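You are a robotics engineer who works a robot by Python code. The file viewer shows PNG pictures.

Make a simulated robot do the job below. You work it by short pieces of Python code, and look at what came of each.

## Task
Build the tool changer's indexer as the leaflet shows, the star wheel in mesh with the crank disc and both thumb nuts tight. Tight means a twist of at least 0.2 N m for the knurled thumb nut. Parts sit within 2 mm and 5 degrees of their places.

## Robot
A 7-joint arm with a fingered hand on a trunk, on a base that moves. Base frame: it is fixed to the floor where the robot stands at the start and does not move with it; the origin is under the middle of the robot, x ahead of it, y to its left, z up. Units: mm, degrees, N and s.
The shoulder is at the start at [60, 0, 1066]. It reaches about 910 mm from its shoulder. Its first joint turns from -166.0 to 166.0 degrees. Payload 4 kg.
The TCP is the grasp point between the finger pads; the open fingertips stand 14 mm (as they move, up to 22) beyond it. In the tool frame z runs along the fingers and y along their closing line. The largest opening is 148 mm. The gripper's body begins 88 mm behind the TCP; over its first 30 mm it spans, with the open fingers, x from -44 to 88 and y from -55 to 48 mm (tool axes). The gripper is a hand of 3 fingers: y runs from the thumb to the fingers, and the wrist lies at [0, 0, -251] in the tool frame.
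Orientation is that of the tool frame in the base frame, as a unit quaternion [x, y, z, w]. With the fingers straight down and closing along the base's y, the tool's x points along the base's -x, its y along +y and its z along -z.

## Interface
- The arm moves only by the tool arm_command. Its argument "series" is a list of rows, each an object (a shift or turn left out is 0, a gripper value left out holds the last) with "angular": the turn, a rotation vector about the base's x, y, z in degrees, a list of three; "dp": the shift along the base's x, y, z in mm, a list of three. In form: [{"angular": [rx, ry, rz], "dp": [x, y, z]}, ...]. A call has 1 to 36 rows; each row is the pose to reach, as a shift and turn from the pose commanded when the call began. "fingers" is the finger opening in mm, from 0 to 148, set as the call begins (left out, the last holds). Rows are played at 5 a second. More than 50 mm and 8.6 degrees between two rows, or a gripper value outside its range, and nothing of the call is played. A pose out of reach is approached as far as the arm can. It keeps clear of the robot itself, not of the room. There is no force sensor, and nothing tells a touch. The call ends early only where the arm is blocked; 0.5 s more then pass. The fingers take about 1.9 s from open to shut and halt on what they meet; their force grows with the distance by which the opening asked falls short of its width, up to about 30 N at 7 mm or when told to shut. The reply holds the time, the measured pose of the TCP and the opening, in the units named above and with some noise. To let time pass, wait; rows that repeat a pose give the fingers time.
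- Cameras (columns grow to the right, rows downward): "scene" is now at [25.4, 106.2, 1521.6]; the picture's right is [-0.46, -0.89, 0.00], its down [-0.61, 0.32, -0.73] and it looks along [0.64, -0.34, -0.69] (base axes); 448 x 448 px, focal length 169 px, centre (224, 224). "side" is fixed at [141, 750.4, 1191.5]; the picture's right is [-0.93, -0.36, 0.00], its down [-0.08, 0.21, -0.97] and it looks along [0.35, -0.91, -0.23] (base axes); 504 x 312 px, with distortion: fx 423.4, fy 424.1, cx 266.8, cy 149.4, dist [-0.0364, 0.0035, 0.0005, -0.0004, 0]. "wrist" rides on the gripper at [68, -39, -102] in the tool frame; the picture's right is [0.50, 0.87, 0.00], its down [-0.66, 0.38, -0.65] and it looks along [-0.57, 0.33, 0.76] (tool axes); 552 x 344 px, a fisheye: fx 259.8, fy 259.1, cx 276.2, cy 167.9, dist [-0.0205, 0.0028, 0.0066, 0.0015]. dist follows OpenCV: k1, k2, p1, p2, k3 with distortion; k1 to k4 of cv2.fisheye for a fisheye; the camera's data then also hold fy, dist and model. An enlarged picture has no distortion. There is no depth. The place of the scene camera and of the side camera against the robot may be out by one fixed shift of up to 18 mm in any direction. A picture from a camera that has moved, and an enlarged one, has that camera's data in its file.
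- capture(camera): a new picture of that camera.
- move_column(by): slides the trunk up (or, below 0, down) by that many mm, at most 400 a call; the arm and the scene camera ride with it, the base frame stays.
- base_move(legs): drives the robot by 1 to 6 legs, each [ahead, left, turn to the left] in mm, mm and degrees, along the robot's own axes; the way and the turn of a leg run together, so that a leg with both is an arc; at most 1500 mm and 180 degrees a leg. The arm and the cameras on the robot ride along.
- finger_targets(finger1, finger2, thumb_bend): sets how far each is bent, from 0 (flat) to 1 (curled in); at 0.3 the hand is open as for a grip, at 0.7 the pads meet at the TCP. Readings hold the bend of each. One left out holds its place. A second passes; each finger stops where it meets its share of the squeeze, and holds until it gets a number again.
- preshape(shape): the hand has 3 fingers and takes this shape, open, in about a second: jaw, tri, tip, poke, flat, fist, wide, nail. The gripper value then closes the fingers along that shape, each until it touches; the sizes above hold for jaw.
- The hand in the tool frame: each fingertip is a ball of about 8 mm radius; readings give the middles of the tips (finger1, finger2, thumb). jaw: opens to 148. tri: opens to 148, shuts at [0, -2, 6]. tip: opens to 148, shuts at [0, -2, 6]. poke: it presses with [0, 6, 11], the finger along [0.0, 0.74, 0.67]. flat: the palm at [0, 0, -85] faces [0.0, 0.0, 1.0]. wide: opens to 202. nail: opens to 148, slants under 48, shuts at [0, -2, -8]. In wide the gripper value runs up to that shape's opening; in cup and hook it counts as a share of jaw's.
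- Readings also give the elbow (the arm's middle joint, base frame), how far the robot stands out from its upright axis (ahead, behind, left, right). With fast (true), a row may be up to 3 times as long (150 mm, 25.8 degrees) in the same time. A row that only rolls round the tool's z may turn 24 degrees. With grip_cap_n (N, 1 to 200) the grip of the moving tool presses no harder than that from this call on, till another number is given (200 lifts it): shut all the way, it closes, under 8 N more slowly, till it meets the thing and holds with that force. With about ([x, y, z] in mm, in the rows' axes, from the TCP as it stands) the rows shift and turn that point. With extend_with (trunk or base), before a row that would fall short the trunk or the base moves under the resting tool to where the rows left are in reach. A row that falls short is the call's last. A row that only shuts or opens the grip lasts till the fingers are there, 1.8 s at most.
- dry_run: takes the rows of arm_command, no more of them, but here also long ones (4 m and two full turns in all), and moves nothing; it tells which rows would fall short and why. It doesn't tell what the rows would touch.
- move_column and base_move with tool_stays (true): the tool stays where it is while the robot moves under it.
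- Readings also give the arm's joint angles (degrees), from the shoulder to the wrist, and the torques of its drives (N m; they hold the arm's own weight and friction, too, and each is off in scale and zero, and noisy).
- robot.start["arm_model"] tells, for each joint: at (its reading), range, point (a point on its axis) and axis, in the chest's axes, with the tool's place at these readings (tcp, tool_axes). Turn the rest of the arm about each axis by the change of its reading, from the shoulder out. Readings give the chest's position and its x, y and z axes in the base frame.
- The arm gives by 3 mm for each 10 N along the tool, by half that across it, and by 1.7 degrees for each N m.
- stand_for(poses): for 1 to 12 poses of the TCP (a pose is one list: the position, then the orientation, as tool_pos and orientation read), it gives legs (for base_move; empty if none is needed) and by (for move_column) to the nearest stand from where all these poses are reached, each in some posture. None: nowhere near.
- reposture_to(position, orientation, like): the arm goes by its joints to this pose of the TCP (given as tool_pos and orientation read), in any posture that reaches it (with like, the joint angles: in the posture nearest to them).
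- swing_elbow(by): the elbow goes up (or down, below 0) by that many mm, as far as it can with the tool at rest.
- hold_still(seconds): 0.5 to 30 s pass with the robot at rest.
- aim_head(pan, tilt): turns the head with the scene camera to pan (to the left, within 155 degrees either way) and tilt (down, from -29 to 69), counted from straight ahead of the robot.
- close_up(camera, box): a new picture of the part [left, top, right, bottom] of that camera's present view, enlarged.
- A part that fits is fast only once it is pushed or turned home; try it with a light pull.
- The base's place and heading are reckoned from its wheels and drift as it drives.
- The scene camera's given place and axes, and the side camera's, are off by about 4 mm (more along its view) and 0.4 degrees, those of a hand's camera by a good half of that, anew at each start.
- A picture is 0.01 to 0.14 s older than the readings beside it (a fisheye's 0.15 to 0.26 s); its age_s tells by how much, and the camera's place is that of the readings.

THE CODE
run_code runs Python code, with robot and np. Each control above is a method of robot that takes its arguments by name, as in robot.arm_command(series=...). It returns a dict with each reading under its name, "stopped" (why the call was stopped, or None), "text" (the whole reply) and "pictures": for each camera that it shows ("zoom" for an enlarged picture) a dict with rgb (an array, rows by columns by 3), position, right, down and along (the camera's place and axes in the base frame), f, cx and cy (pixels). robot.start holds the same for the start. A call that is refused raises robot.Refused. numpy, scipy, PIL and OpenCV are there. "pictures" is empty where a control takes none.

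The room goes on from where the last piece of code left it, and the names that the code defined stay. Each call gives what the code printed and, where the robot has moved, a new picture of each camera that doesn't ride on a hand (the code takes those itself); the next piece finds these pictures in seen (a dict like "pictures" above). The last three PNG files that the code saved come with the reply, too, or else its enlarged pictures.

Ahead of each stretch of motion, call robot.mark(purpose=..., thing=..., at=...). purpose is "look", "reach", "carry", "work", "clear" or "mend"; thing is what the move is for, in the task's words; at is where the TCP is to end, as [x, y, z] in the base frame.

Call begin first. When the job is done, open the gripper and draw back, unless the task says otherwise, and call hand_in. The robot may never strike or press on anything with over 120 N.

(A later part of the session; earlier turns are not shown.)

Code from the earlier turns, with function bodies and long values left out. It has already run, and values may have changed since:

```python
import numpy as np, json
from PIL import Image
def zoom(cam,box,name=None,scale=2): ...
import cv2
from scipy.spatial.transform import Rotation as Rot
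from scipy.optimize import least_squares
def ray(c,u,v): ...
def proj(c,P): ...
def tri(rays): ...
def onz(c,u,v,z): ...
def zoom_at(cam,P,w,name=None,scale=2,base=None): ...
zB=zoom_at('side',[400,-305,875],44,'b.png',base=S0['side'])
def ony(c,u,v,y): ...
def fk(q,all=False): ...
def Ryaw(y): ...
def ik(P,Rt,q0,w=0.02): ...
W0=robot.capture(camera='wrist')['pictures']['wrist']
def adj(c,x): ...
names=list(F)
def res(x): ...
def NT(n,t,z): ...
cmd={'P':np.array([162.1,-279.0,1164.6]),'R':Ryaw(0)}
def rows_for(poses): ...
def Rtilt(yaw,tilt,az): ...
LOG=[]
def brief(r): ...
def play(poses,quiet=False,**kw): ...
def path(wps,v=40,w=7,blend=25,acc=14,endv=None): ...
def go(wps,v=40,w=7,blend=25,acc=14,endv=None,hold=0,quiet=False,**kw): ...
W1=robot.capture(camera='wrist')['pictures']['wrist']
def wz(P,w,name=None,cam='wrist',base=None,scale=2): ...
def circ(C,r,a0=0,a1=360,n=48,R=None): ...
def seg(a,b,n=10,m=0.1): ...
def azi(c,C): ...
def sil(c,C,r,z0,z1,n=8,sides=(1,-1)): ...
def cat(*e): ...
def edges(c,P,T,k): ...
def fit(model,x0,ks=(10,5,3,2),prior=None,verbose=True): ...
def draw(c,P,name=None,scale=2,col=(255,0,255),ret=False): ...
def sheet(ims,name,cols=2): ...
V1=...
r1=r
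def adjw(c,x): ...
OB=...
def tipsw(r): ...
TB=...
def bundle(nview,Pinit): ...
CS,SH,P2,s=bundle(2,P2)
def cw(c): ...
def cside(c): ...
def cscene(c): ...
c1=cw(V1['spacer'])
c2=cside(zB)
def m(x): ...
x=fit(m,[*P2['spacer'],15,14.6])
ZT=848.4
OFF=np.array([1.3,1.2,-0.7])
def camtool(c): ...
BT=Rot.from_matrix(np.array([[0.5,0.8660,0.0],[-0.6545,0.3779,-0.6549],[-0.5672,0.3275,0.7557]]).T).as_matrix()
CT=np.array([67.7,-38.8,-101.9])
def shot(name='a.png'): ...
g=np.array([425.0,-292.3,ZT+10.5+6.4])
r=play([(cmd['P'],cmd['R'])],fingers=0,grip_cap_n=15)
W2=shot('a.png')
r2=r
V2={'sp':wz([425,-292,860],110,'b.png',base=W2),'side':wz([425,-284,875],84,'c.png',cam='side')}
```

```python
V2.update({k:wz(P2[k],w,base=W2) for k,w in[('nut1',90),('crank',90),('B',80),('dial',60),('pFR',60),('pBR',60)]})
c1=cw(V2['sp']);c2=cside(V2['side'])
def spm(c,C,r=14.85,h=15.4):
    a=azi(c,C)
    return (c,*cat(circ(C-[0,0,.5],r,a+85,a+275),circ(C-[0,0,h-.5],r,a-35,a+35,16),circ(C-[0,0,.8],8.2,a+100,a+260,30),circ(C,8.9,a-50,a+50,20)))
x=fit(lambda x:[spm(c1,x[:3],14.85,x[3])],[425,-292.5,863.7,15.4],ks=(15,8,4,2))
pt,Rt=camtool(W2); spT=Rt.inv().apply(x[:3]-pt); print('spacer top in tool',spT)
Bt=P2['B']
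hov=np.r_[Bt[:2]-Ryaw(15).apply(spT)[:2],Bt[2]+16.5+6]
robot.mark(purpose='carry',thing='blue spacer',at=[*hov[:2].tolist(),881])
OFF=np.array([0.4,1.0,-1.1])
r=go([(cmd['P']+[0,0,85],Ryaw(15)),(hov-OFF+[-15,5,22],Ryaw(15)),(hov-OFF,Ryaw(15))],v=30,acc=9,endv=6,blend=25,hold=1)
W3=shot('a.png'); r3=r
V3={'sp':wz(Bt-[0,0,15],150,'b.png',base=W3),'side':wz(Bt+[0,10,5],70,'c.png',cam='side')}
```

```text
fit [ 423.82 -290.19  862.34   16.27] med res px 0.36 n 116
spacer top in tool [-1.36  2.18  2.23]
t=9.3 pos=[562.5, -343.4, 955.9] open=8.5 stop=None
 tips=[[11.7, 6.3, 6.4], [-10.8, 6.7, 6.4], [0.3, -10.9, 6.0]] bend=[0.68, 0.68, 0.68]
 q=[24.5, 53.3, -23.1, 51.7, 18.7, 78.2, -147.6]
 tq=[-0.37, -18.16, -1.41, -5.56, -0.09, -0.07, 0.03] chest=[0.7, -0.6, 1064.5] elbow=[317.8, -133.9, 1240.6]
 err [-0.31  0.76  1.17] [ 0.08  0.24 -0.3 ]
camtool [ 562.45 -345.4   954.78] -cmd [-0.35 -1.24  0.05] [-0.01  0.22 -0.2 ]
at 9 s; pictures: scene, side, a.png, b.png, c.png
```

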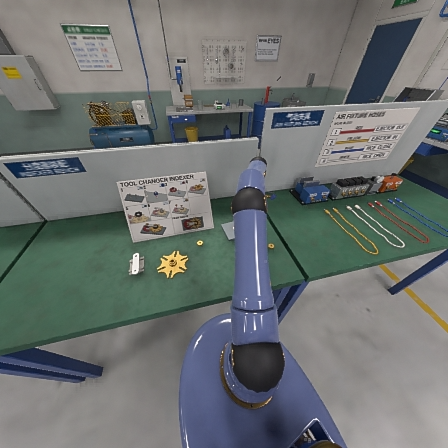

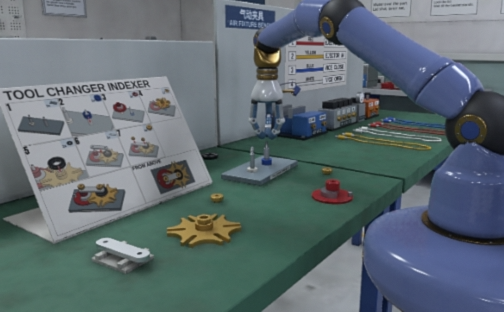

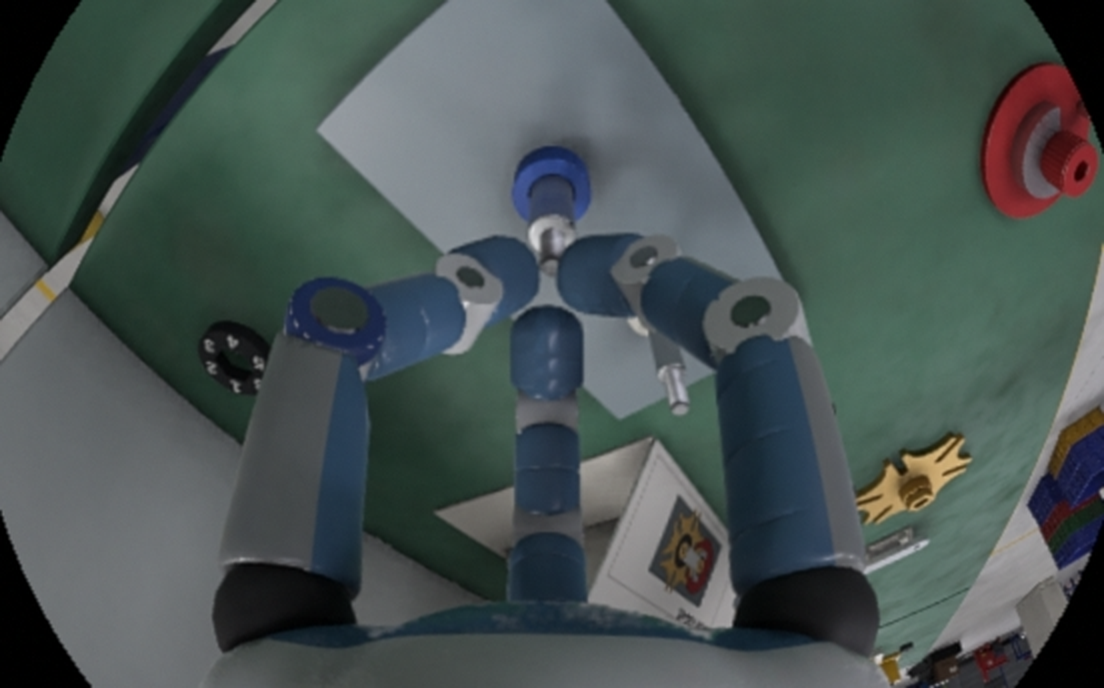

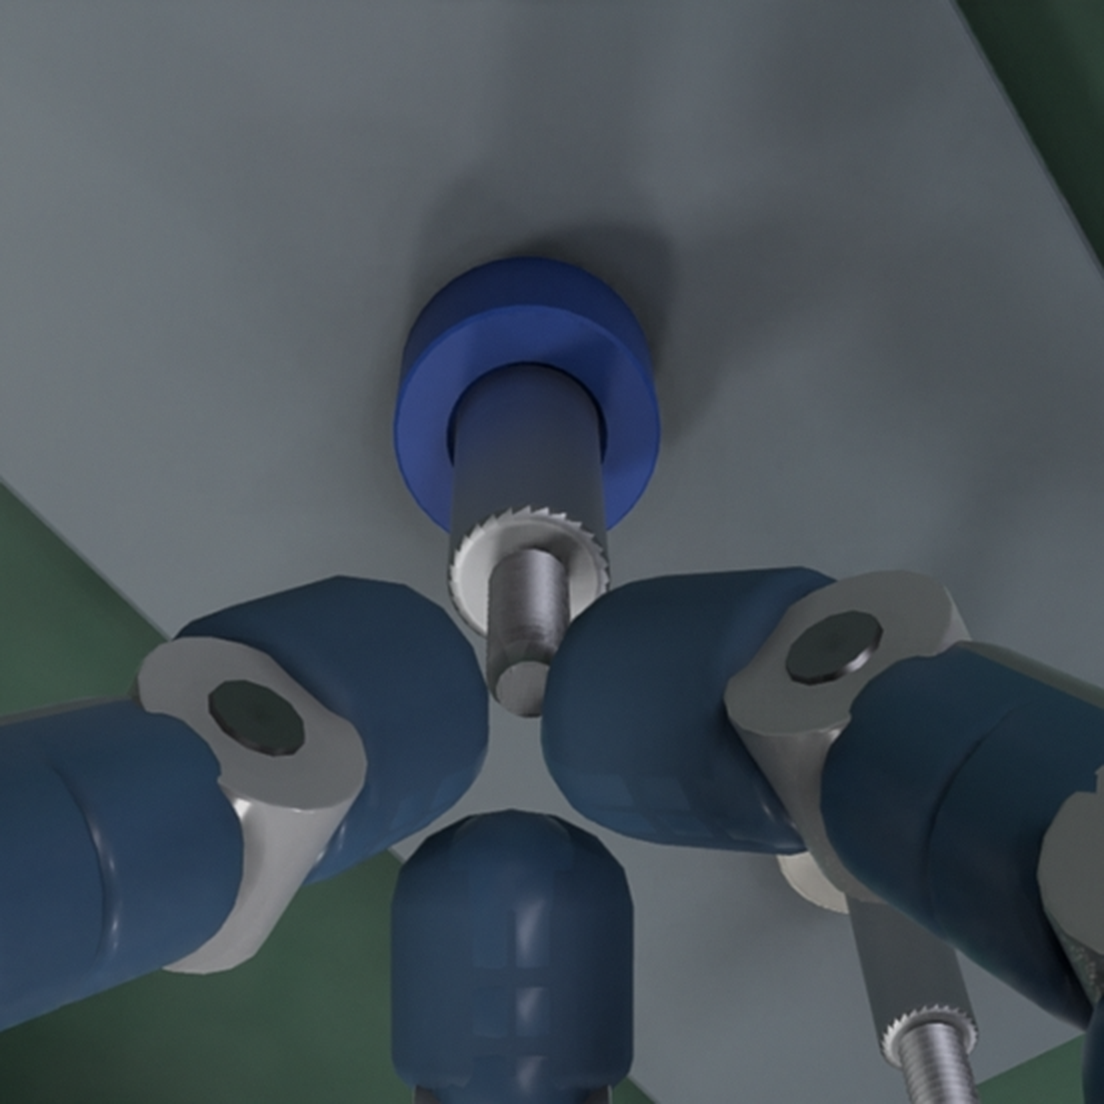

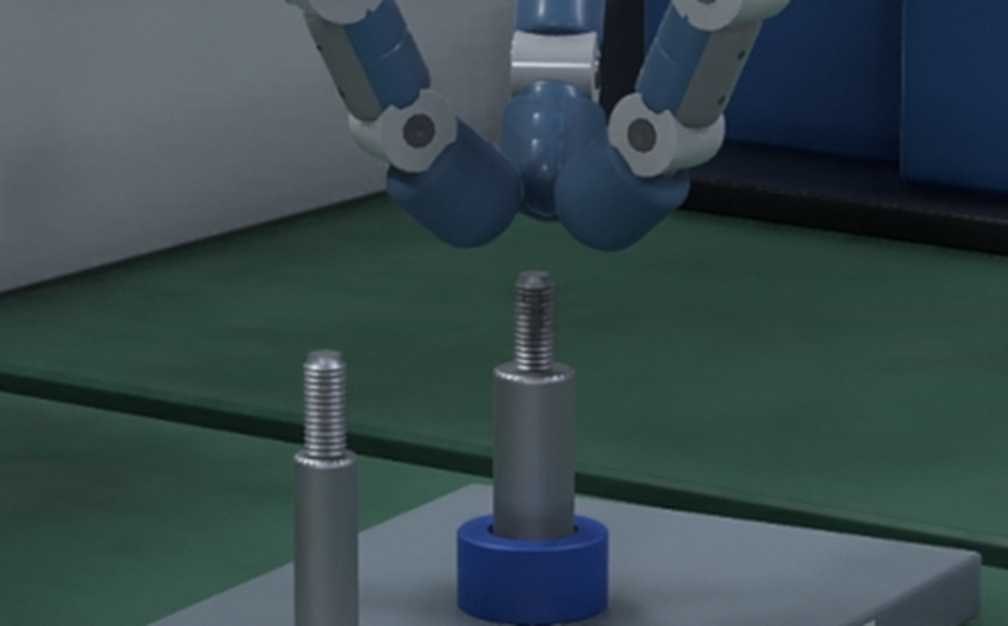

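```python
V3.update({k:wz(p,w,base=W3) for k,p,w in[('B',Bt-[0,0,35],92),('A',P2['A']-[0,0,15],70),('crank',P2['crank'],70),('dial',P2['dial'],60),('pBL',P2['pBL'],60),('pBR',P2['pBR'],60),('star',P2['star'],70)]})
V3['side2']=wz([566,-290,908],56,'c.png',cam='side')
sheet([draw(cw(V3[k]),P2[k],scale=1) for k in ['B','A','crank','dial','pBL','pBR','star']],'a.png',3)
sheet([draw(cw(V2[k]),P2[k],scale=1) for k in ['nut1','crank','B','dial','pFR','pBR']],'b.png',3)
print(r3['text'])
```

```text
clock: 9.3
tool_pos: [562.5, -343.4, 955.9]
orientation: [-0.128, 0.992, 0.001, -0.002]
opening: 8.5
shape: jaw
bend: [0.68, 0.68, 0.68]
fingertips: [[11.7, 6.3, 6.4], [-10.8, 6.7, 6.4], [0.3, -10.9, 6.0]]
joint angles: [24.5, 53.3, -23.1, 51.7, 18.7, 78.2, -147.6]
joint torques: [-0.37, -18.16, -1.41, -5.56, -0.09, -0.07, 0.03]
elbow: [317.8, -133.9, 1240.6]
joints allow a turn about the tool's z of: [330.0, -30.0]
trunk travel left (down, up): [-501.0, 89.0]
robot x, y, heading: [0.9, -3.2, -0.2]
stands out: [616.0, 285.0, 306.0, 424.0]
chest position: [0.7, -0.6, 1064.5]
chest axes: [[1.0, 0.0, -0.0001], [0.0, 1.0, 0.0], [0.0001, 0.0, 1.0]]
head pan, tilt: [-27.6, 43.5]
at 9 s; pictures: c.png, a.png, b.png
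```

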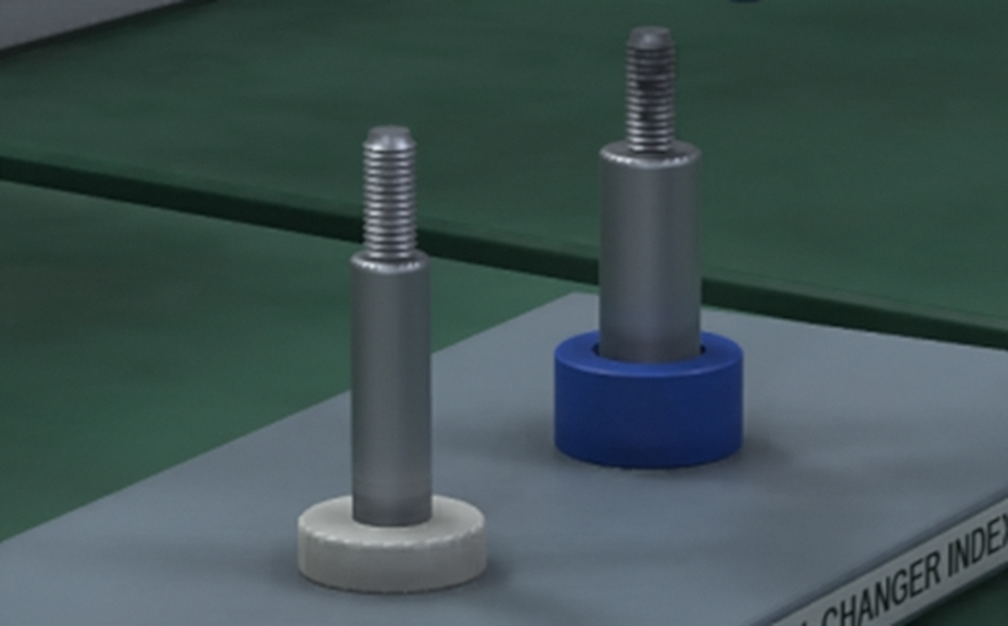

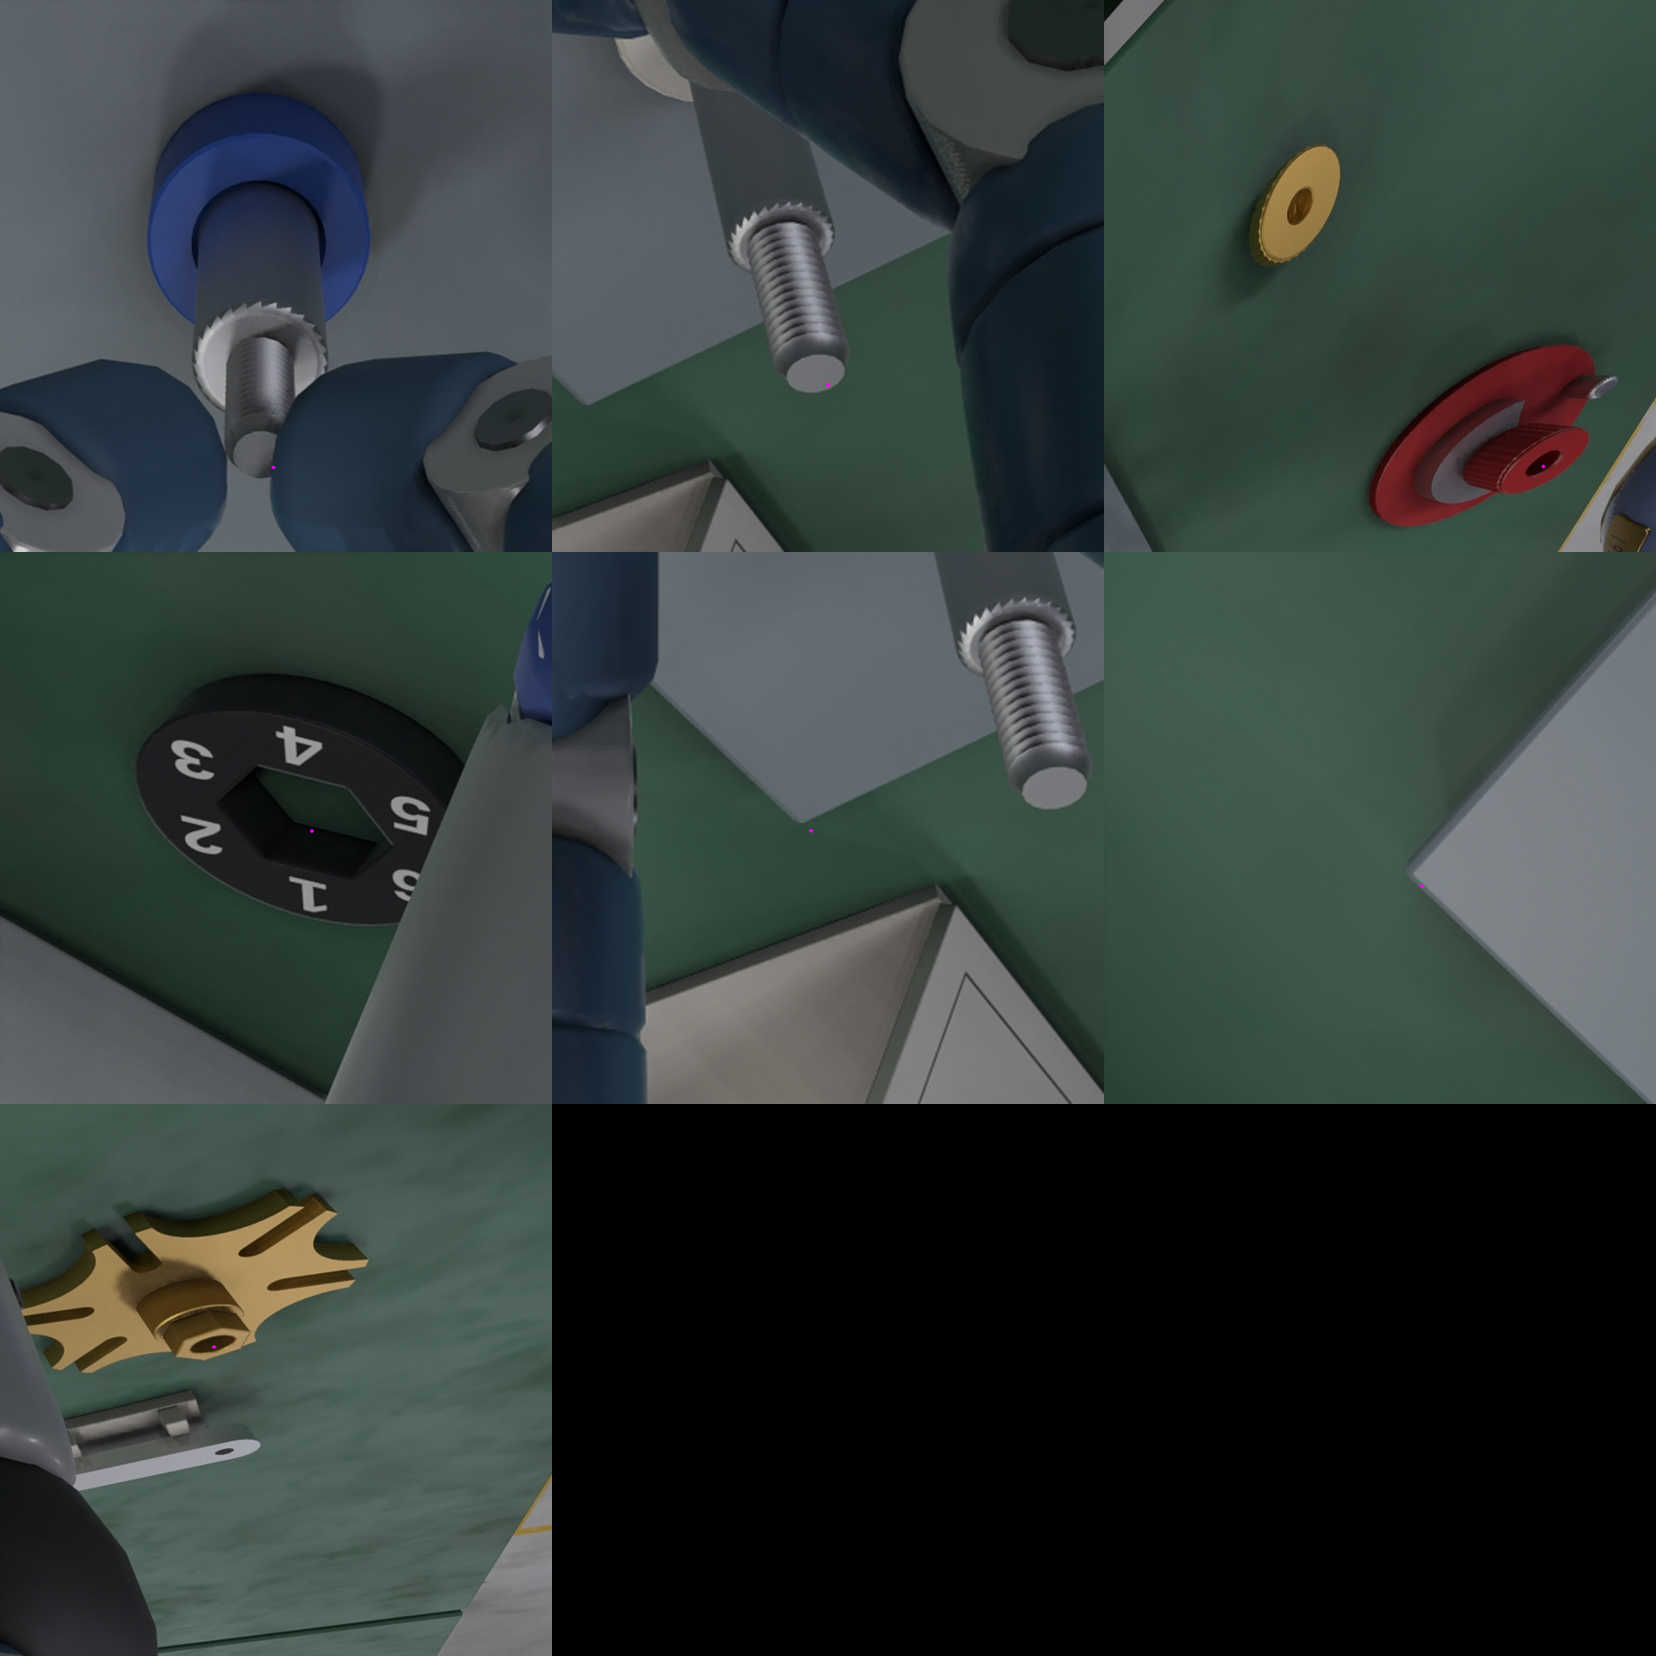

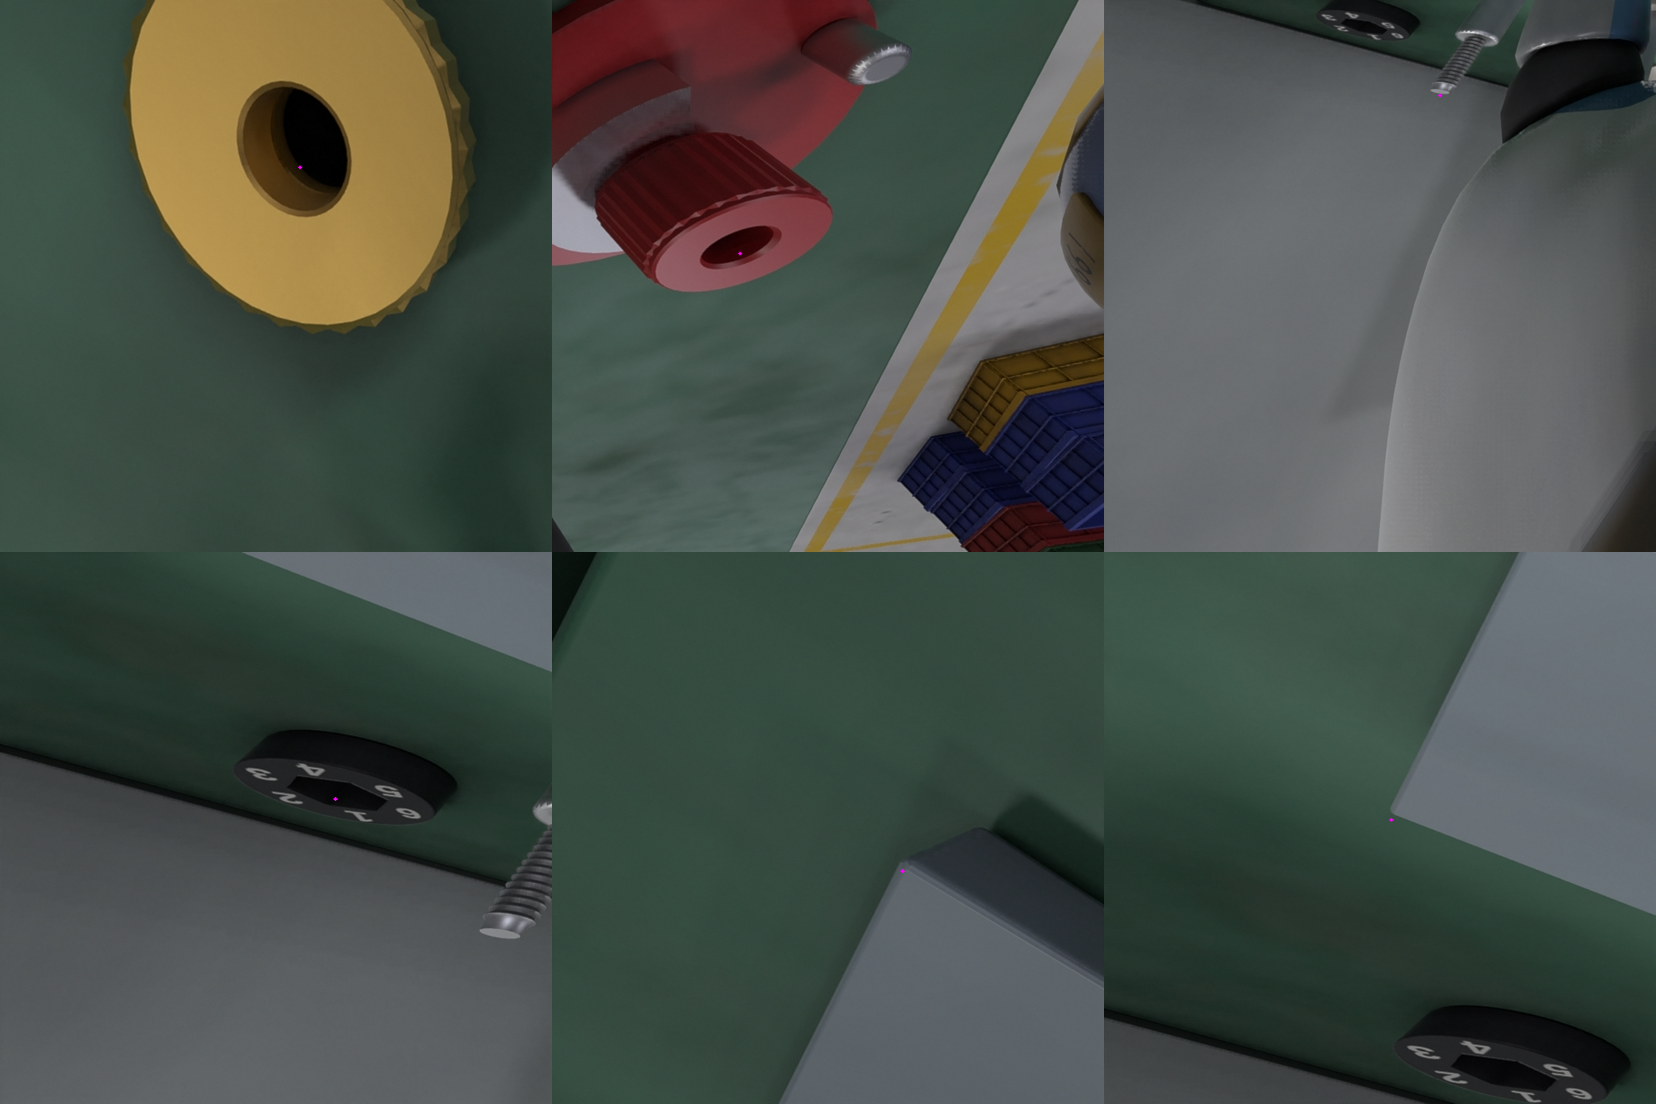

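```python
OB+=[(k,2,2,V2[t],u,v,0.15) for k,t,u,v in[('nut1','nut1',294,149),('crank','crank',189,247),('pin','crank',332,67),('B','dial',500,381),('dial','dial',338,242),('pFR','pFR',350,311),('pBR','pBR',287,260)]]
OB+=[(k,2,3,V3[t],u,v,0.15) for k,t,u,v in[('B','B',254,454),('A','A',263,373),('pBL','pBL',249,271),('crank','crank',439,463),('pin','crank',500,387),('nut1','crank',196,205),('dial','dial',307,270),('pBR','pBR',305,320),('star','star',213,240),('h2','star',225,347)]]
import inspect
def bundle(nview,Pinit,sp=0.8,sr=0.12):
    def cam(x,ci,vi,c):
        cs=x[:18].reshape(3,6); sh=x[18:21]; pv=x[21:21+6*nview].reshape(-1,6)
        if ci==2: return adj(adjw(c,cs[2]),pv[vi])
        return adj(adjw(c,cs[ci]),np.r_[sh,0,0,0])
    OBr=[(k,ci,vi,{q:w for q,w in c.items() if q not in('rgb','_g')},u,v,sg) for k,ci,vi,c,u,v,sg in OB]
    def res(x):
        cs=x[:18].reshape(3,6); sh=x[18:21]; pv=x[21:21+6*nview].reshape(-1,6); P=x[21+6*nview:].reshape(-1,3); r=[]
        r+=list((cs[:2,:3]/[3,3,8]).ravel())+list((cs[:2,3:]/0.3).ravel())+list(cs[2,:3]/[1.7,1.7,4])+list(cs[2,3:]/0.2)+list(sh/15)
        r+=list((pv[:,:3]/sp).ravel())+list((pv[:,3:]/sr).ravel())
        for k,ci,vi,c,u,v,sg in OBr:
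            o,d=ray(cam(x,ci,vi,c),u,v); r+=list(np.cross(P[names.index(k)]-o,d)/(sg*(2.5 if k[0]=='p' and k!='pin' else 1)))
        for p,ci,vi,c,u,v,sg in TB:
            o,d=ray(cam(x,ci,vi,c),u,v); r+=list(np.cross(p-o,d)/sg)
        g=lambda k:P[names.index(k)][2]
        r+=[(g(a)-g(b))/0.1 for a,b in[('A','B'),('pBL','pFL'),('pBL','pFR'),('pBL','pBR'),('nut1','nut2'),('h1','h2')]]
        return np.array(r)
    s=least_squares(res,np.r_[np.zeros(21+6*nview),np.concatenate([Pinit[k] for k in names])])
    x=s.x; CS=x[:18].reshape(3,6).copy(); PV=x[21:21+6*nview].reshape(-1,6)
    print(s.cost,'\n',CS,x[18:21],'\n',PV)
    return CS,x[18:21].copy(),{k:p for k,p in zip(names,x[21+6*nview:].reshape(-1,3))},PV,s
CS,SH,P3,PV,s=bundle(4,P2)
for k in names: print(k,P3[k])
print(np.linalg.norm(P3['A']-P3['B']),np.linalg.norm(P3['h1']-P3['h2']),np.linalg.norm((P3['pin']-P3['crank'])[:2]))
cm=[np.array([162.1,-279.0,1164.6]),LOG[0][0],LOG[2][0],LOG[3][0]]
rd=[robot.start,r1,r2,r3]
for i,Wv in enumerate([W0,W1,W2,W3]):
    p,R=camtool(adj(Wv,PV[i])); p0,_=camtool(Wv)
    ch=np.array(rd[i]['chest position']); pf,Tf=fk(rd[i]['joint angles'])
    print(i,'true-cmd',p-cm[i],'true-read',p-rd[i]['tool_pos'],'true-cam',p-p0,'true-fk',p-pf-ch)
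```

```text
37.26704770484611 
 [[ 1.61 -1.79 -0.75 -0.07  0.04 -0.02]
 [-0.52  2.04 -6.87 -0.07  0.02 -0.05]
 [ 0.7  -0.29 -2.9   0.27  0.02  0.09]] [  6.39 -11.5   -9.92] 
 [[-0.29 -0.   -0.35  0.    0.12  0.07]
 [ 0.16 -1.07 -0.08 -0.01  0.09  0.01]
 [ 0.53  0.07  0.23 -0.   -0.05 -0.03]
 [-0.61  1.1   0.25 -0.01 -0.06 -0.07]]
A [ 574.43 -261.8   931.1 ]
B [ 564.15 -341.42  931.04]
pBL [ 641.26 -208.85  863.82]
pFL [ 522.98 -192.9   863.81]
pFR [ 494.13 -413.9   863.82]
pBR [ 611.69 -429.53  863.82]
dial [ 781.41 -403.08  858.89]
spacer [ 425.09 -293.06  863.44]
nut1 [ 392.9  -359.96  863.03]
crank [ 338.11 -180.36  886.56]
pin [ 298.5  -184.31  865.13]
star [520.88  96.35 876.91]
h1 [630.12 236.53 870.01]
h2 [550.88 249.38 870.01]
nut2 [573.52 -55.6  863.03]
80.2867242242498 80.27317688642634 39.80442958758732
0 true-cmd [-0.39 -0.16 -1.06] true-read [ 0.11  0.04 -0.86] true-cam [-0.55  0.08 -0.49] true-fk [-0.49  0.36 -0.23]
1 true-cmd [ 1.13  0.11 -0.95] true-read [-0.57 -0.99  0.15] true-cam [-0.   -1.08 -0.18] true-fk [-0.21  0.15  0.14]
2 true-cmd [ 0.02  0.9  -1.14] true-read [-0.18 -2.1  -1.34] true-cam [0.65 0.04 0.28] true-fk [ 0.17  0.52 -0.14]
3 true-cmd [-0.79 -0.23  0.34] true-read [-0.48 -0.99 -0.82] true-cam [-0.44  1.01  0.29] true-fk [-0.9   0.48  0.34]
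at 9 s; pictures: none, as the robot has not moved
```

```python
# true lowest point of the pads against the reported tip middles
cs=cside(V3['side']); p3,R3=camtool(adj(W3,PV[3])); tw=p3+R3.apply(np.array(r3['fingertips']))
for i,(u,v) in zip((1,0),((466,247),(610,250))):
    o,d=ray(cs,u/2,v/2); s_=((tw[i]-o)[:2]@d[:2])/(d[:2]@d[:2]); print('pad bottom below tip middle',tw[i][2]-(o+s_*d)[2],'below TCP',p3[2]-(o+s_*d)[2])
OFF=np.array([0.0,0.2,-0.7])
g=np.array([338.1,-180.4,882.5])
robot.mark(purpose='reach',thing='crank disc',at=g.tolist())
r=go([(cmd['P']+[-40,22,14],Ryaw(15)),(g+[20,-14,62],Ryaw(15)),(g-OFF+[0,0,30],Ryaw(15)),(g-OFF,Ryaw(15))],v=40,acc=12,endv=6,fingers=52)
W4=shot(None); r4=r
V4={'k':wz(P3['crank']-[0,0,15],190,'a.png',base=W4),'side':wz(P3['crank']+[-4,6,-10],70,'b.png',cam='side')}
```

```text
pad bottom below tip middle 11.475674871742626 below TCP 17.9024490638908
pad bottom below tip middle 11.678476860612818 below TCP 18.04388895135503
t=12.7 pos=[337.9, -179.9, 883.8] open=50.6 stop=None
 tips=[[29.3, 17.6, 6.3], [-28.9, 16.8, 6.4], [-0.4, -34.5, 6.0]] bend=[0.56, 0.56, 0.57]
 q=[7.5, 16.2, -28.1, 131.3, 13.1, 35.2, -150.2]
 tq=[-0.08, -8.33, -0.36, -3.85, -0.01, -0.05, 0.0] chest=[0.5, -0.6, 1063.9] elbow=[184.7, -29.7, 1379.9]
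 err [-0.2  0.7  0.6] [ 0.1   0.13 -0.3 ]
camtool [ 338.43 -180.95  882.95] -cmd [ 0.33 -0.35 -0.25] [-0.04  0.22 -0.18]
at 13 s; pictures: scene, side, a.png, b.png
```

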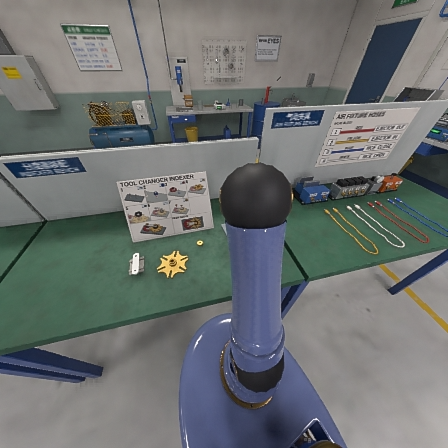

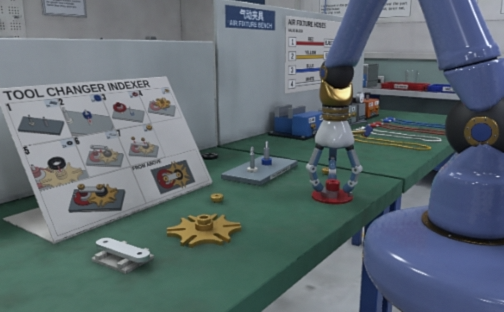

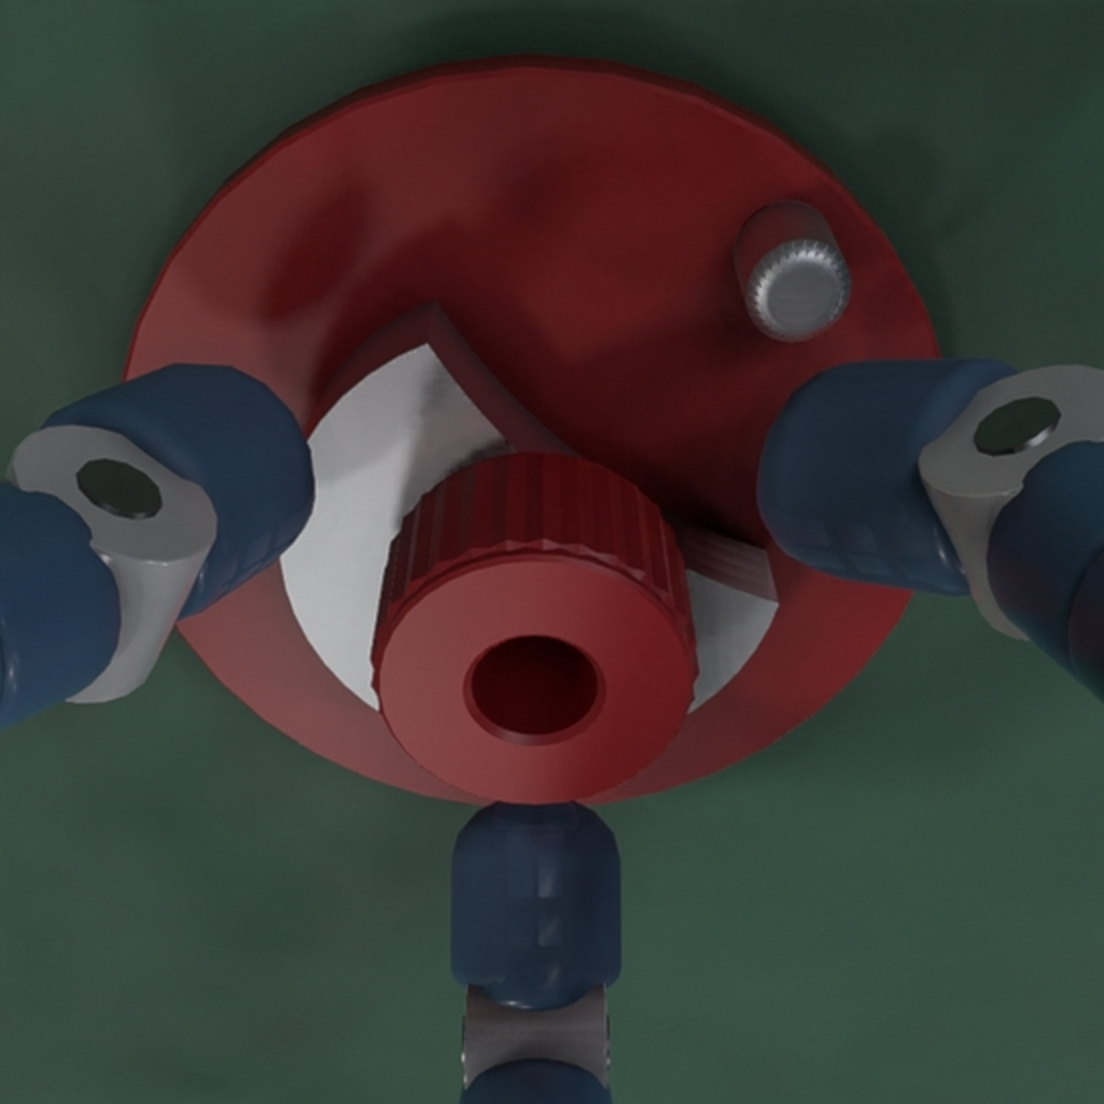

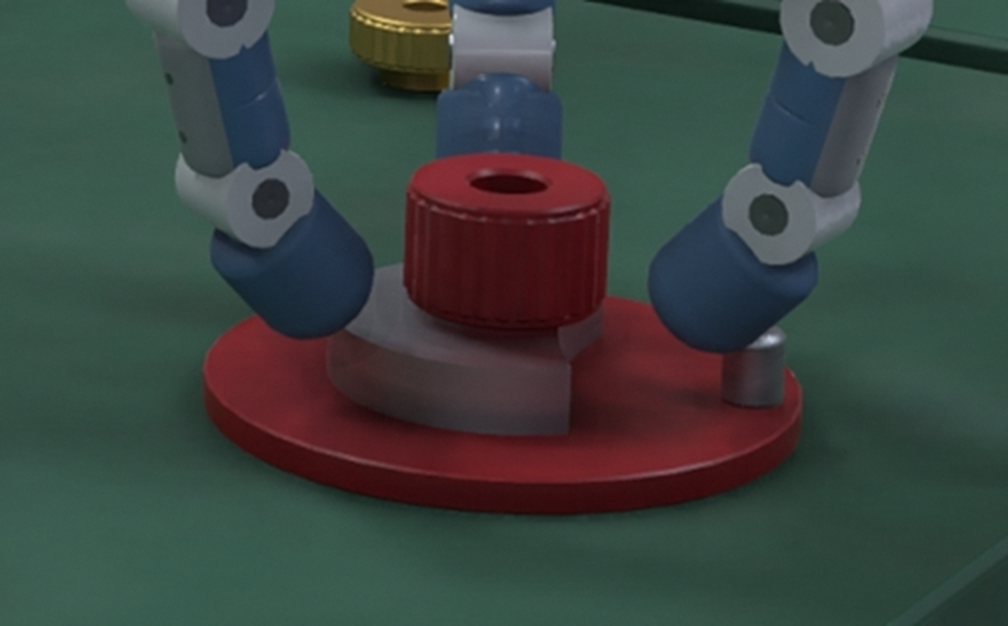

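```python
r=play([(cmd['P'],cmd['R'])],fingers=0,grip_cap_n=20)
W5=shot(None)
K5=zoom('wrist',[176,40,376,240])
robot.mark(purpose='carry',thing='crank disc',at=[574.4,-261.8,905])
r=go([(cmd['P']+[0,0,18],cmd['R'])],v=10,acc=5,hold=2)
W6=shot(None)
K6=zoom('wrist',[176,40,376,240])
sheet([draw(K5,None,scale=1),draw(K6,None,scale=1),cv2.absdiff(K5['rgb'],K6['rgb'])*3],'a.png',3)
S6=wz(P3['crank']+[-4,6,5],70,'b.png',cam='side')
draw(K6,None,'c.png')
```

```text
t=14.2 pos=[337.3, -180.4, 883.9] open=26.4 stop=None
 tips=[[19.9, 11.5, 5.7], [-19.6, 11.9, 5.7], [0.4, -18.4, 3.9]] bend=[0.63, 0.63, 0.64]
 q=[7.5, 16.3, -28.0, 131.3, 13.2, 35.1, -150.2]
 tq=[0.07, -8.75, -0.25, -4.27, 0.02, -0.03, -0.01] chest=[0.7, -0.6, 1063.9] elbow=[184.7, -29.7, 1379.9]
 err [-0.8  0.2  0.7] [ 0.08  0.24 -0.3 ]
camtool [ 337.86 -180.24  882.41] -cmd [-0.24  0.36 -0.79] [-0.04  0.26 -0.28]
t=15.6 pos=[337.4, -181.2, 901.8] open=25.3 stop=None
 tips=[[18.2, 11.2, 4.8], [-19.1, 11.0, 4.9], [-0.1, -16.7, 4.6]] bend=[0.63, 0.63, 0.64]
 q=[6.5, 13.6, -29.0, 130.5, 10.6, 38.1, -147.9]
 tq=[-0.83, -9.12, -0.57, -5.2, -0.11, 0.09, 0.06] chest=[0.7, -0.5, 1063.9] elbow=[167.9, -29.9, 1385.7]
 err [-0.7 -0.6  0.6] [ 0.07  0.36 -0.18]
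camtool [ 336.61 -181.79  900.87] -cmd [-1.49 -1.19 -0.33] [-0.01  0.23 -0.28]
at 16 s; pictures: scene, side, a.png, b.png, c.png
```

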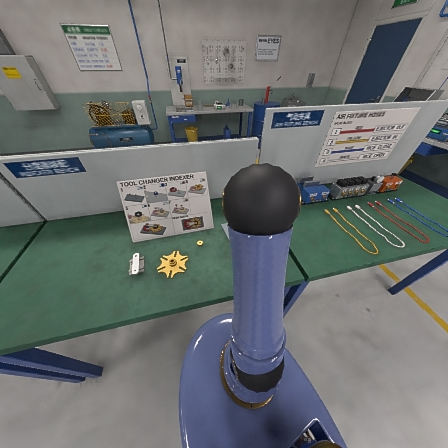

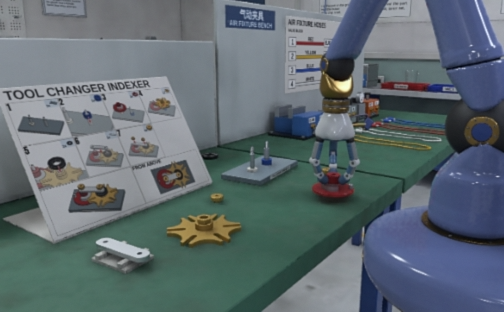

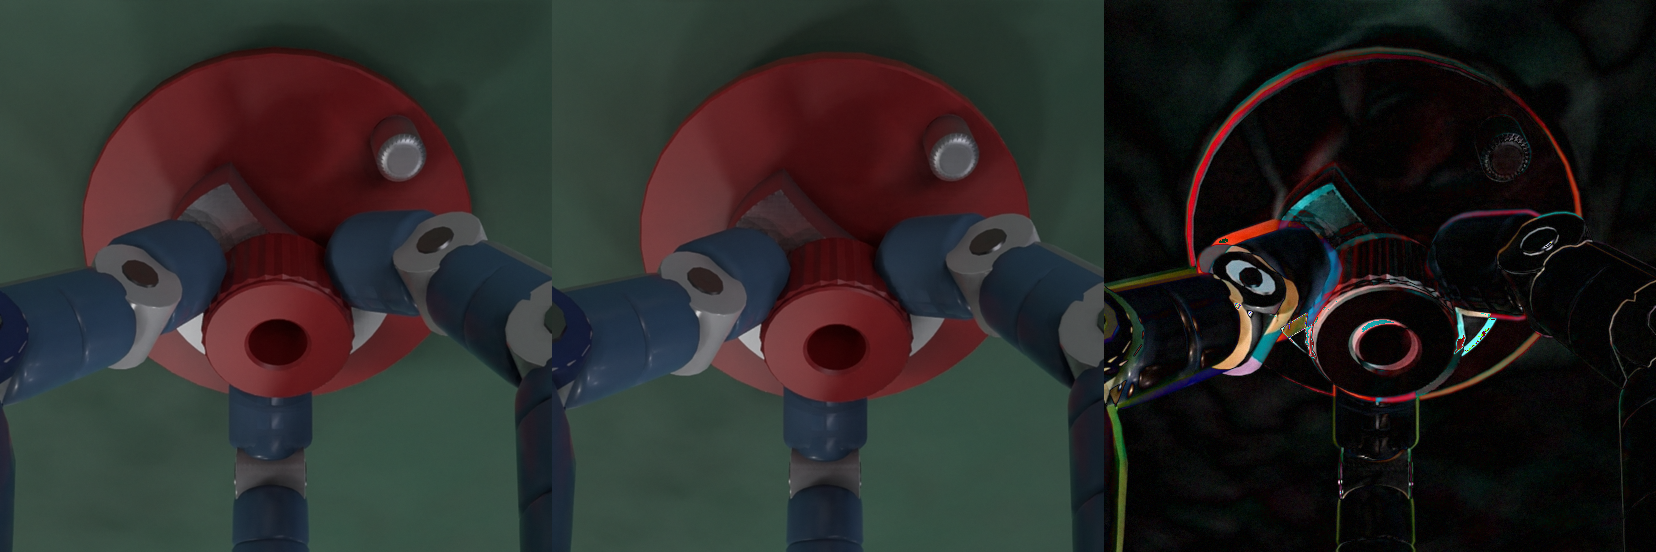

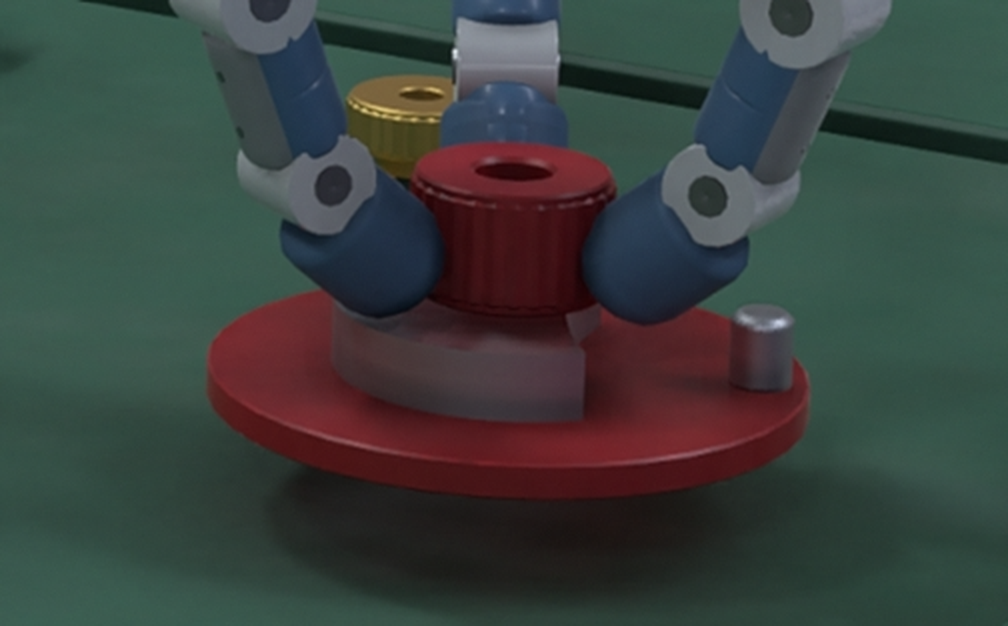

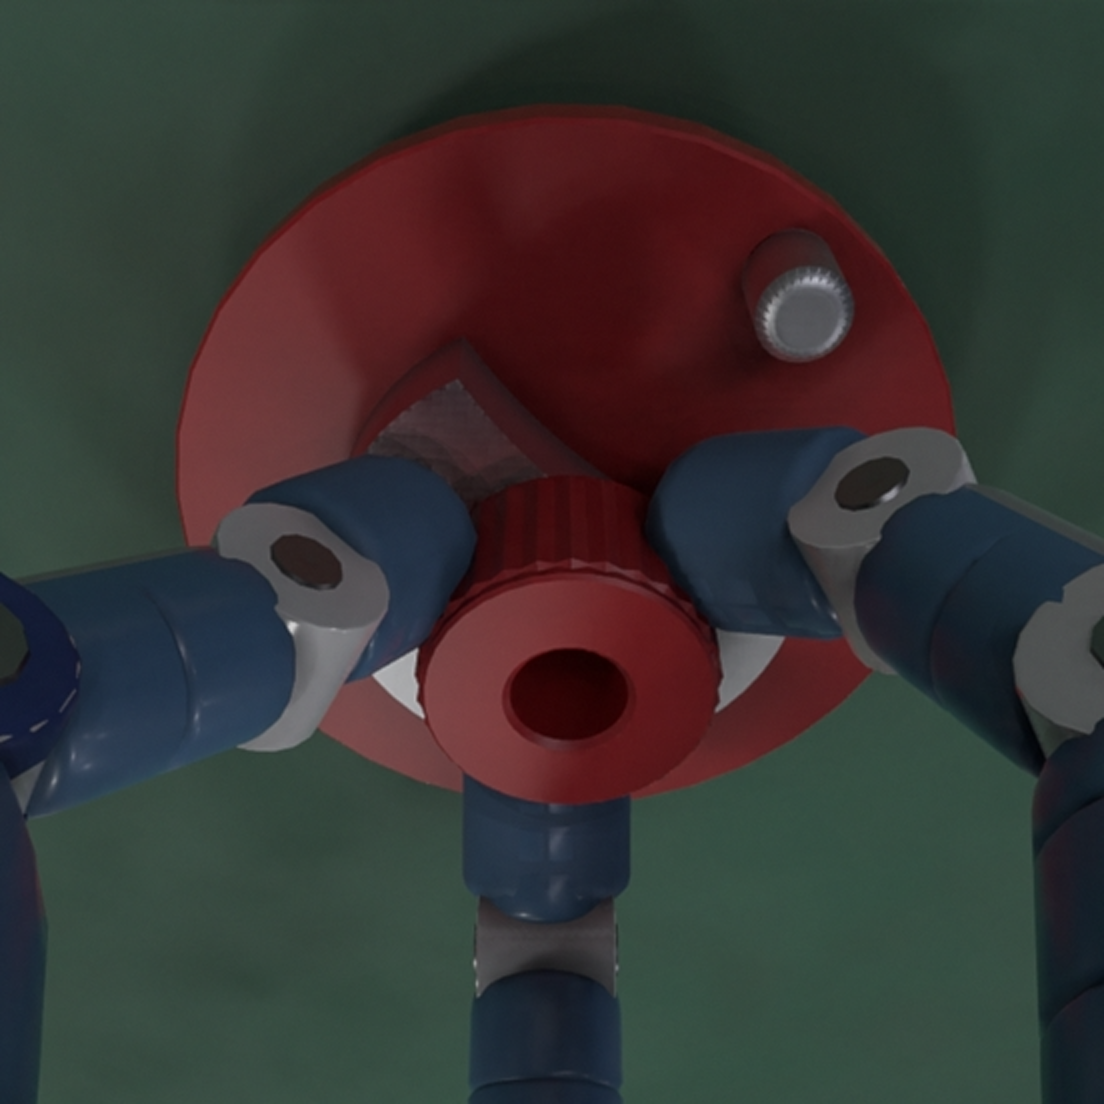

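```python
def intool(c):
    """camera in the tool frame flipped so that z is up (hand frame H: base axes at yaw 0)"""
    o=dict(c); Rh=Ryaw(0)
    o['position']=Rh.apply(CT); o['right'],o['down'],o['along']=Rh.apply(BT.T)
    return adjw(o,CS[2])
def place(x,E):
    R=Rot.from_rotvec(np.radians([x[4],x[5],0]))*Rot.from_euler('z',x[3],degrees=True)
    return R.apply(E[0])+x[:3],R.apply(E[1])
def crank_edges(x,a,d,fing=True):
    # local frame: origin knob top, +x to the pin ; a = camera azimuth in the local frame
    Rd,H,hd,rb,rk,rp,hp=d
    E=[circ([0,0,-H+.4],Rd,a-62,a+62,60),circ([0,0,-H+hd-.4],Rd,a+135,a+152,8),circ([0,0,-H+hd-.4],Rd,a+208,a+235,10),
       circ([0,0,0],rb+.8,a-70,a+70,20),circ([0,0,-.8],rb,a+110,a+250,20),circ([0,0,0],rk,a+140,a+220,20),circ([rp,0,-hp-1.2],5,a+100,a+240,20)]
    return place(x,cat(*E))
d0=[48,38,5,6.2,15.3,40,21.4]
c=cw(V4['k']); 
def m(x):
    xx=np.r_[x[:2],P3['crank'][2],x[2],0,0]; return [(c,*crank_edges(xx,azi(c,xx[:3])-xx[3],x[3:]))]
x=fit(m,[338.1,-180.4,185.7,*d0],ks=(12,8,4,2),prior=lambda y:[(y[4]-38)*5,(y[5]-5)*5,(y[9]-21.4)*5])
dC=x[3:]; draw(c,m(x)[0][1],'a.png')
def fitcrank(K,x0,name=None):
    c=intool(K); m=lambda x:[(c,*crank_edges(x,azi(c,x[:3])-x[3],dC))]
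    x=fit(m,x0,ks=(12,8,4,2)); 
    if name: draw(c,m(x)[0][1],name)
    return x
x4=fitcrank(V4['k'],[0,0,3.6,170.7,0,0]);x5=fitcrank(K5,x4);x6=fitcrank(K6,x5,'b.png')
```

```text
fit [ 339.49 -180.24  185.6    48.25   39.34    5.88    6.1    15.08   41.08
   21.41] med res px 0.2 n 166
fit [  1.17   0.42   3.62 170.73  -0.03  -0.27] med res px 0.21 n 159
fit [  1.03   2.11   3.85 170.42  -0.03  -0.24] med res px 0.23 n 159
fit [  0.96   3.67   4.59 173.2    0.02  -0.14] med res px 0.24 n 160
at 16 s; pictures: a.png, b.png
```

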